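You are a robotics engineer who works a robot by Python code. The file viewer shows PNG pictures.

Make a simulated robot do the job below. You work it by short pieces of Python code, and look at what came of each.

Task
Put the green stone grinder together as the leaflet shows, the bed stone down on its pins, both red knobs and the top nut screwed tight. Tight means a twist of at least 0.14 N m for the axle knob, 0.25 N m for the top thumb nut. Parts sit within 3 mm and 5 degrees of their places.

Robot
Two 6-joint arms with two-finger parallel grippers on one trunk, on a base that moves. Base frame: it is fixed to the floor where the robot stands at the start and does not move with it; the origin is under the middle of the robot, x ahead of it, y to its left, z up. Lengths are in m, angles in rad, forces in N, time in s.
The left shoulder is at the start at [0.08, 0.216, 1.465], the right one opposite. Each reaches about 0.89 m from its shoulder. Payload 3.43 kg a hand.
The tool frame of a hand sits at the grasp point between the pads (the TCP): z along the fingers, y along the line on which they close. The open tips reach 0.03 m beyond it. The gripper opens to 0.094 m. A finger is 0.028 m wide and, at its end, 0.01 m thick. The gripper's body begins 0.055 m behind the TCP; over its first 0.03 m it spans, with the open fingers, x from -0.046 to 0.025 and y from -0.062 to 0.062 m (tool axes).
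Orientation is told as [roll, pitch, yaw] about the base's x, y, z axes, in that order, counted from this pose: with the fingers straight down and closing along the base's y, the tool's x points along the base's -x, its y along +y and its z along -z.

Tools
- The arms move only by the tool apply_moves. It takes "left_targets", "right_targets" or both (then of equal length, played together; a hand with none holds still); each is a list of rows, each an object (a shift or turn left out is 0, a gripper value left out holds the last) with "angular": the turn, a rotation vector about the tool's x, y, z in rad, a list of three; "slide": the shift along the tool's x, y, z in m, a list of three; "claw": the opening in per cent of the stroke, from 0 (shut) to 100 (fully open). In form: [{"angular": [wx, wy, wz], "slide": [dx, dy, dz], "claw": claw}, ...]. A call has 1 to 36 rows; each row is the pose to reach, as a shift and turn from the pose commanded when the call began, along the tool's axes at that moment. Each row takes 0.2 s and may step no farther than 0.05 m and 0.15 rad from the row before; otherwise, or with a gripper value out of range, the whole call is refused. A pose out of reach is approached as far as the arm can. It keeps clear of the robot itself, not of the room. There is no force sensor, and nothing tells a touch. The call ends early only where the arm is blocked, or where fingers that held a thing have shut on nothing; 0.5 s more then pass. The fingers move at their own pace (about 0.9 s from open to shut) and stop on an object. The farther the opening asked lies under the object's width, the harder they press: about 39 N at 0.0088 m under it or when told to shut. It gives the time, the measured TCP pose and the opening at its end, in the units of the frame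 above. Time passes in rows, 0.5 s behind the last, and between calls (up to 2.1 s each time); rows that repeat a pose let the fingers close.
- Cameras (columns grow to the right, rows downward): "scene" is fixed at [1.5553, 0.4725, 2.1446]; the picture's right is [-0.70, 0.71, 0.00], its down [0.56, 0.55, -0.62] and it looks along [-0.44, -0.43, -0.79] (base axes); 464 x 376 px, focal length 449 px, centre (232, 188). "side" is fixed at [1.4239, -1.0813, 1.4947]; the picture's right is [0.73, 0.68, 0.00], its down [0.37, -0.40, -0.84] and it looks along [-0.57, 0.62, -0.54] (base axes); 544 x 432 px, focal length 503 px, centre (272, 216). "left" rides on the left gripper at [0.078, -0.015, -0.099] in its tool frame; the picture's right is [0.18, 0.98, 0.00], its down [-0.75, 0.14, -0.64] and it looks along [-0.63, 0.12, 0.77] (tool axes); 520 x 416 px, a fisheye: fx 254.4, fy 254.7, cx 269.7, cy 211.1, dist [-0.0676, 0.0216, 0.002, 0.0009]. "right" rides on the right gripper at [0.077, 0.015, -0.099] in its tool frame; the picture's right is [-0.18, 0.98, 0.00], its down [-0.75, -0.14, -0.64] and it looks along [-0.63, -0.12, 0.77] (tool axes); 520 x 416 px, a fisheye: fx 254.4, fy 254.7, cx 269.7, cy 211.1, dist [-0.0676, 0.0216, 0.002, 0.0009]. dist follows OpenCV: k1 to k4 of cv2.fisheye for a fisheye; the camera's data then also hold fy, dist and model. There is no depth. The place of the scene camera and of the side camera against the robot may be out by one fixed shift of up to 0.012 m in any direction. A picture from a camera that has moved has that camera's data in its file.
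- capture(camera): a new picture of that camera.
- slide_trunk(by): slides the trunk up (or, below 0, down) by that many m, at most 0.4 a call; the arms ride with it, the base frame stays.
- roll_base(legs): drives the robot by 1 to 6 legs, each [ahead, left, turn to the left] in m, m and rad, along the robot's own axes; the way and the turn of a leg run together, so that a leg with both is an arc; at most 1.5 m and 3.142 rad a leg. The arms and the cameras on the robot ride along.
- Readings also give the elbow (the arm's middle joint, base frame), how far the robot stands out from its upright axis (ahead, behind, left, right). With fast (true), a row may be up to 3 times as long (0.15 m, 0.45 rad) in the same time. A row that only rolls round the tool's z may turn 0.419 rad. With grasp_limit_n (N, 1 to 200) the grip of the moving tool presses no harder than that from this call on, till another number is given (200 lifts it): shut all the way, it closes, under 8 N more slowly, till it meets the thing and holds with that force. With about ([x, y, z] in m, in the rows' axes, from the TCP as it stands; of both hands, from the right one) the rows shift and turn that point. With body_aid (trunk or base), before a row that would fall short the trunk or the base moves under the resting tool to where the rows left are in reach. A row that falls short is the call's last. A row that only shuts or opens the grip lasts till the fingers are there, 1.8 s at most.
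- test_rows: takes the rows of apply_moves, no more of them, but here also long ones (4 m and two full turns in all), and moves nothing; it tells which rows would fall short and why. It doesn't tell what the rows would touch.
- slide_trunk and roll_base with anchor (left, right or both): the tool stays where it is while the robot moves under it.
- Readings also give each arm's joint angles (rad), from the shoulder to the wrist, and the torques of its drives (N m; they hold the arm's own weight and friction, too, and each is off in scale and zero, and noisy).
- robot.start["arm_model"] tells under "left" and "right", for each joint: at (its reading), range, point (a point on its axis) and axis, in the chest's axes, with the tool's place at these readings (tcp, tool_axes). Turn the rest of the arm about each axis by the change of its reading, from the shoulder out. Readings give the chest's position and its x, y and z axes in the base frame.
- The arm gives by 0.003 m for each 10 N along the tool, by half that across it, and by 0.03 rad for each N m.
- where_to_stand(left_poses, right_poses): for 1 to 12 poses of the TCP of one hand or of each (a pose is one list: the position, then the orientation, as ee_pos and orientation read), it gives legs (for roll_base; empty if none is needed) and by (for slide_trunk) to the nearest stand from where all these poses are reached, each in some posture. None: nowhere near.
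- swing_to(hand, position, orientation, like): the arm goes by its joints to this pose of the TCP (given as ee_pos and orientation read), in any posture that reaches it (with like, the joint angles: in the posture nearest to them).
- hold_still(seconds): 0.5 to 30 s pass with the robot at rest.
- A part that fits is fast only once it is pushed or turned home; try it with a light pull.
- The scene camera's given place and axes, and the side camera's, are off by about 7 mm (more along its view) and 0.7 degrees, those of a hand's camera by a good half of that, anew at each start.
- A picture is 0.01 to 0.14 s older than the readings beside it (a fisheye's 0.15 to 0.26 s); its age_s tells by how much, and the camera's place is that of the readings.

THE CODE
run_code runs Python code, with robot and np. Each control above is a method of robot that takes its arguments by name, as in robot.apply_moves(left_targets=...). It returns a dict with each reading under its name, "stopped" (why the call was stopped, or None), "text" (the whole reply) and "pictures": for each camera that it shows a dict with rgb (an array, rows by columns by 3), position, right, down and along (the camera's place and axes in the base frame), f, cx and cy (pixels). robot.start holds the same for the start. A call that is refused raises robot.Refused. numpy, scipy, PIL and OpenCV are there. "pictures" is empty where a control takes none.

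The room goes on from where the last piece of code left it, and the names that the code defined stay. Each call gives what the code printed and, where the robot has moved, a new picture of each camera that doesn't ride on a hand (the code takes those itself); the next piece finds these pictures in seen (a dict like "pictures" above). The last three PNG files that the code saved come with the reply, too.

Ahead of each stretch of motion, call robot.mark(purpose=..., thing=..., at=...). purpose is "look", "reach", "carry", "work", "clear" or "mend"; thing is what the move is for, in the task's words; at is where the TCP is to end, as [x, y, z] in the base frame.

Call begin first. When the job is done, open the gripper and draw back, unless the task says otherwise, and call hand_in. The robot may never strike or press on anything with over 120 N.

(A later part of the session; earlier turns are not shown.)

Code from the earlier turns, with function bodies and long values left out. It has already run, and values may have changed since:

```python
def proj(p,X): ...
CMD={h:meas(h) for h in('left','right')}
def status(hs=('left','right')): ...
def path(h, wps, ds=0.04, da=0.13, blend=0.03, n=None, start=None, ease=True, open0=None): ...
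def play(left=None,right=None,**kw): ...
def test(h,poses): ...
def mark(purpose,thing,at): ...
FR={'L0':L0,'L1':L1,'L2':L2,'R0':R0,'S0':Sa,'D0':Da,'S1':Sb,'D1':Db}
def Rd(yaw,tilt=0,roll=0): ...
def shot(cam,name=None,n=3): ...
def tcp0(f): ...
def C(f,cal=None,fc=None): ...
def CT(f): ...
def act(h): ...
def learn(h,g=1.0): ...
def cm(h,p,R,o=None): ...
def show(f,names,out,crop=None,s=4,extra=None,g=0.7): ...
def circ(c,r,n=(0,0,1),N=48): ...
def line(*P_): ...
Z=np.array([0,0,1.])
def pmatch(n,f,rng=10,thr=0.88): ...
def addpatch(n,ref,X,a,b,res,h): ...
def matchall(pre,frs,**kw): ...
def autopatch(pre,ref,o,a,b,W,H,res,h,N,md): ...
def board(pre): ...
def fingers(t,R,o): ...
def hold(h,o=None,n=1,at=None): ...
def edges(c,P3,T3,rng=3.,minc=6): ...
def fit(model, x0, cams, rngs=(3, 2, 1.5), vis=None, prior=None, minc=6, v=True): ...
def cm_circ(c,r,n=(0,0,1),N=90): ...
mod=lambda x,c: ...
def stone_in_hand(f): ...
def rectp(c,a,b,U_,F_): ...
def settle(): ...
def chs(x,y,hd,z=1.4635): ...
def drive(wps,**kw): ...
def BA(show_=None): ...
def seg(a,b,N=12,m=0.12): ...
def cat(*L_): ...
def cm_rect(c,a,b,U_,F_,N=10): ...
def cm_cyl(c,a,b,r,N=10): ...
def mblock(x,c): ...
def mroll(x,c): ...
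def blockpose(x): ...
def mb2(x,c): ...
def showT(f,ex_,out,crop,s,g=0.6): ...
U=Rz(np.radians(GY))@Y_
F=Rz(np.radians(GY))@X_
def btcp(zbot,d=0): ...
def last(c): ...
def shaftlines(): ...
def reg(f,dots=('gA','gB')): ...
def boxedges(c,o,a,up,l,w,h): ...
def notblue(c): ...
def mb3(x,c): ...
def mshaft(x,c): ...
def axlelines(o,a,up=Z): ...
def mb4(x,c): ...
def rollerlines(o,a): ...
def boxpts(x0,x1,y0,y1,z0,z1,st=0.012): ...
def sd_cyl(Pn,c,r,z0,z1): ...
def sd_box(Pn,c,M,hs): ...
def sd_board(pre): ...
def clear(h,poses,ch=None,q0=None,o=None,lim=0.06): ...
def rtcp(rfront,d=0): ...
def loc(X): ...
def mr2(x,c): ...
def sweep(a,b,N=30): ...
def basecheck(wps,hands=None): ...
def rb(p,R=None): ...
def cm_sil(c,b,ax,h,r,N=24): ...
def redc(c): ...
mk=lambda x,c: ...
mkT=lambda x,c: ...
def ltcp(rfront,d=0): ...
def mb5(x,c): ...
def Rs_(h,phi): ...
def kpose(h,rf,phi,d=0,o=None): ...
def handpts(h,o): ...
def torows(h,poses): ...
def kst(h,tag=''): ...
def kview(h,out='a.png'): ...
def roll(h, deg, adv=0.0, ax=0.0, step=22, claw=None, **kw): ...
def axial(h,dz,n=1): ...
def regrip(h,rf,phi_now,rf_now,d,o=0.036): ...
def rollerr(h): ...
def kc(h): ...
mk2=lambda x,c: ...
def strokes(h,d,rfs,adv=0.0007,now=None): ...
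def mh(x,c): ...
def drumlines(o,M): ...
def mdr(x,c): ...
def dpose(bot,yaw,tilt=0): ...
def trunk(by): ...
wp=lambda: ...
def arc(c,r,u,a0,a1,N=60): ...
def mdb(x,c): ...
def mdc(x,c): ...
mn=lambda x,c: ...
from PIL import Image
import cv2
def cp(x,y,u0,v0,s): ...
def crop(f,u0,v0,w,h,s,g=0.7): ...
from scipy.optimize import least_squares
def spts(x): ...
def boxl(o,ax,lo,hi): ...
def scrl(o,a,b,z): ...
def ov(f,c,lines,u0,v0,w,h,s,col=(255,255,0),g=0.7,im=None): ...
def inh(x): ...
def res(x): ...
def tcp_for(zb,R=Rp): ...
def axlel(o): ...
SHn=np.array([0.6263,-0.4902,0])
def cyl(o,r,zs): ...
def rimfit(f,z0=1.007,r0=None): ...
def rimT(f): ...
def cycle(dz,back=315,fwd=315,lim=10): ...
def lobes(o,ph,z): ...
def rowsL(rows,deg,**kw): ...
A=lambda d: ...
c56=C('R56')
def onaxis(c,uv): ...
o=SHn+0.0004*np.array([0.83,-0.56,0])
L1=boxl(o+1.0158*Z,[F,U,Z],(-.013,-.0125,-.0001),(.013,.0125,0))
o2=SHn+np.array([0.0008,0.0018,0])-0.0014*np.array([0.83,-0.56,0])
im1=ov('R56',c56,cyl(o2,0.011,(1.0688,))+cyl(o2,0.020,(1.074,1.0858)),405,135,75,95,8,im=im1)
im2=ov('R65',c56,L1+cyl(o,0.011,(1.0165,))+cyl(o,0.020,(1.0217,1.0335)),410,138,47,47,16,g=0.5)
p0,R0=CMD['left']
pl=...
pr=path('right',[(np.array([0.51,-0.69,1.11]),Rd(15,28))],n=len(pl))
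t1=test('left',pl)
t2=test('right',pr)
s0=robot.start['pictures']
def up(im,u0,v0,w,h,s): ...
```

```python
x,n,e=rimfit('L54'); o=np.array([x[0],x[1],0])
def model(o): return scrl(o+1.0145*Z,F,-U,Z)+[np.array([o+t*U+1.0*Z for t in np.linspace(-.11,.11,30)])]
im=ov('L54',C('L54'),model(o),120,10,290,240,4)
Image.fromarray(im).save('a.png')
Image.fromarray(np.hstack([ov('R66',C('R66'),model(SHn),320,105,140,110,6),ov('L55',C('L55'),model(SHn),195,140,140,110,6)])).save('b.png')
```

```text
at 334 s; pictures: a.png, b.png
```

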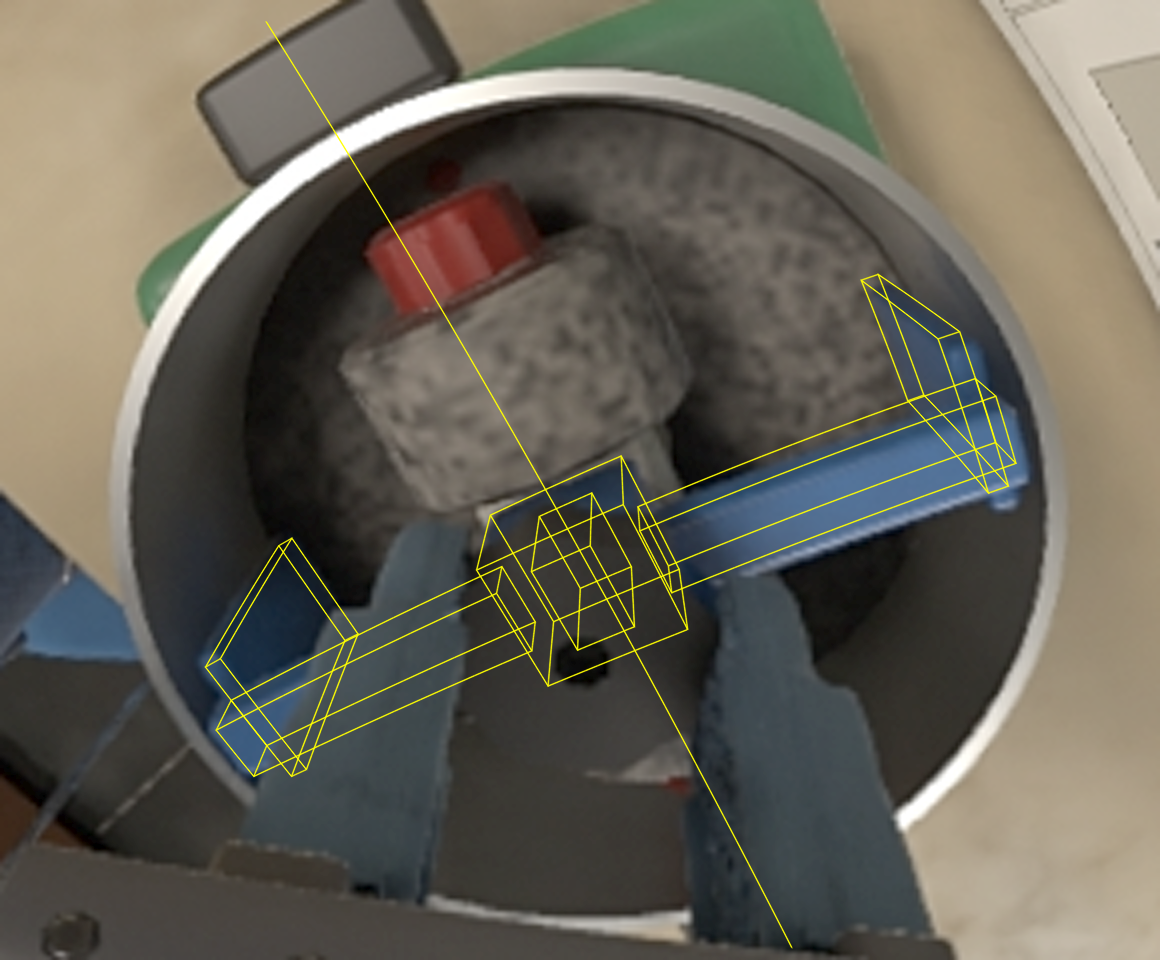

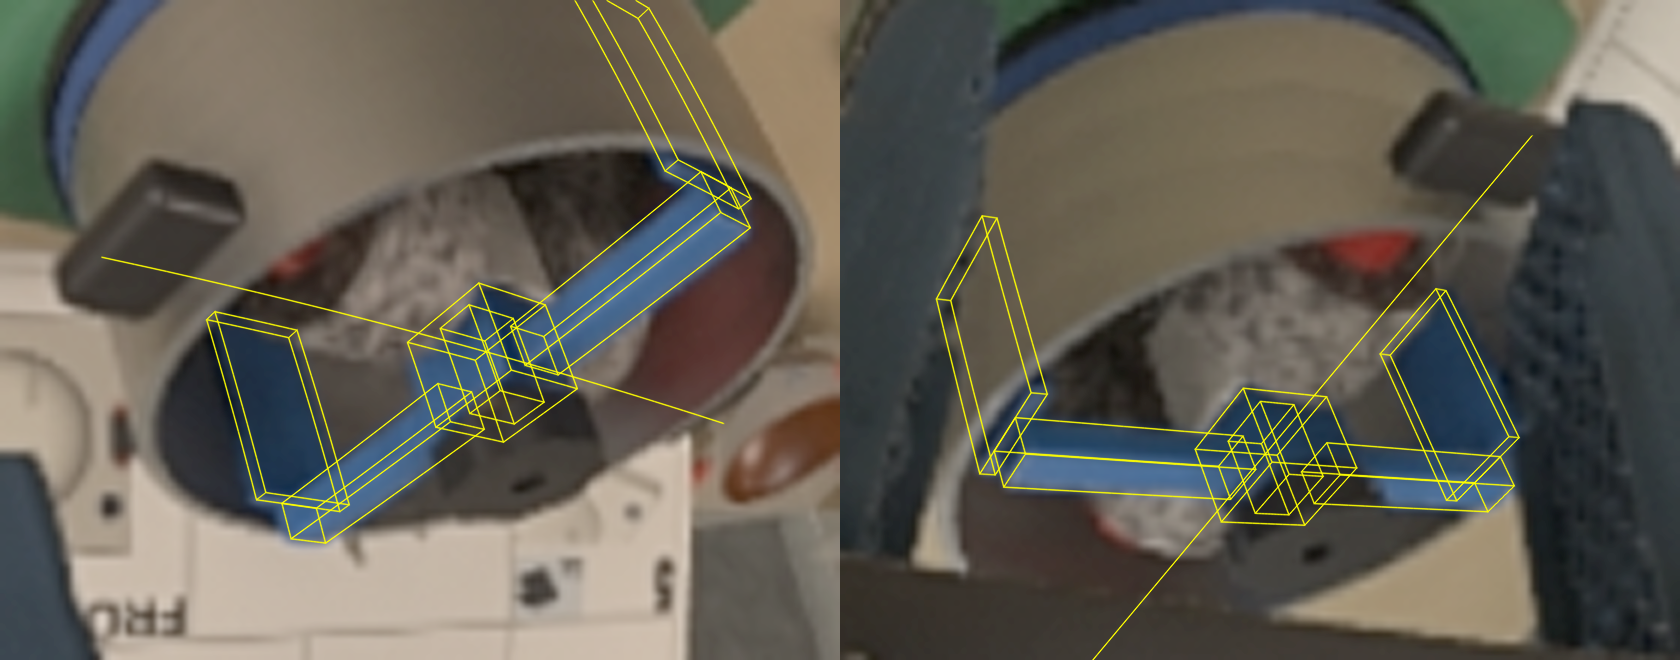

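Request:
hand_in()

```text
Handed in.
```

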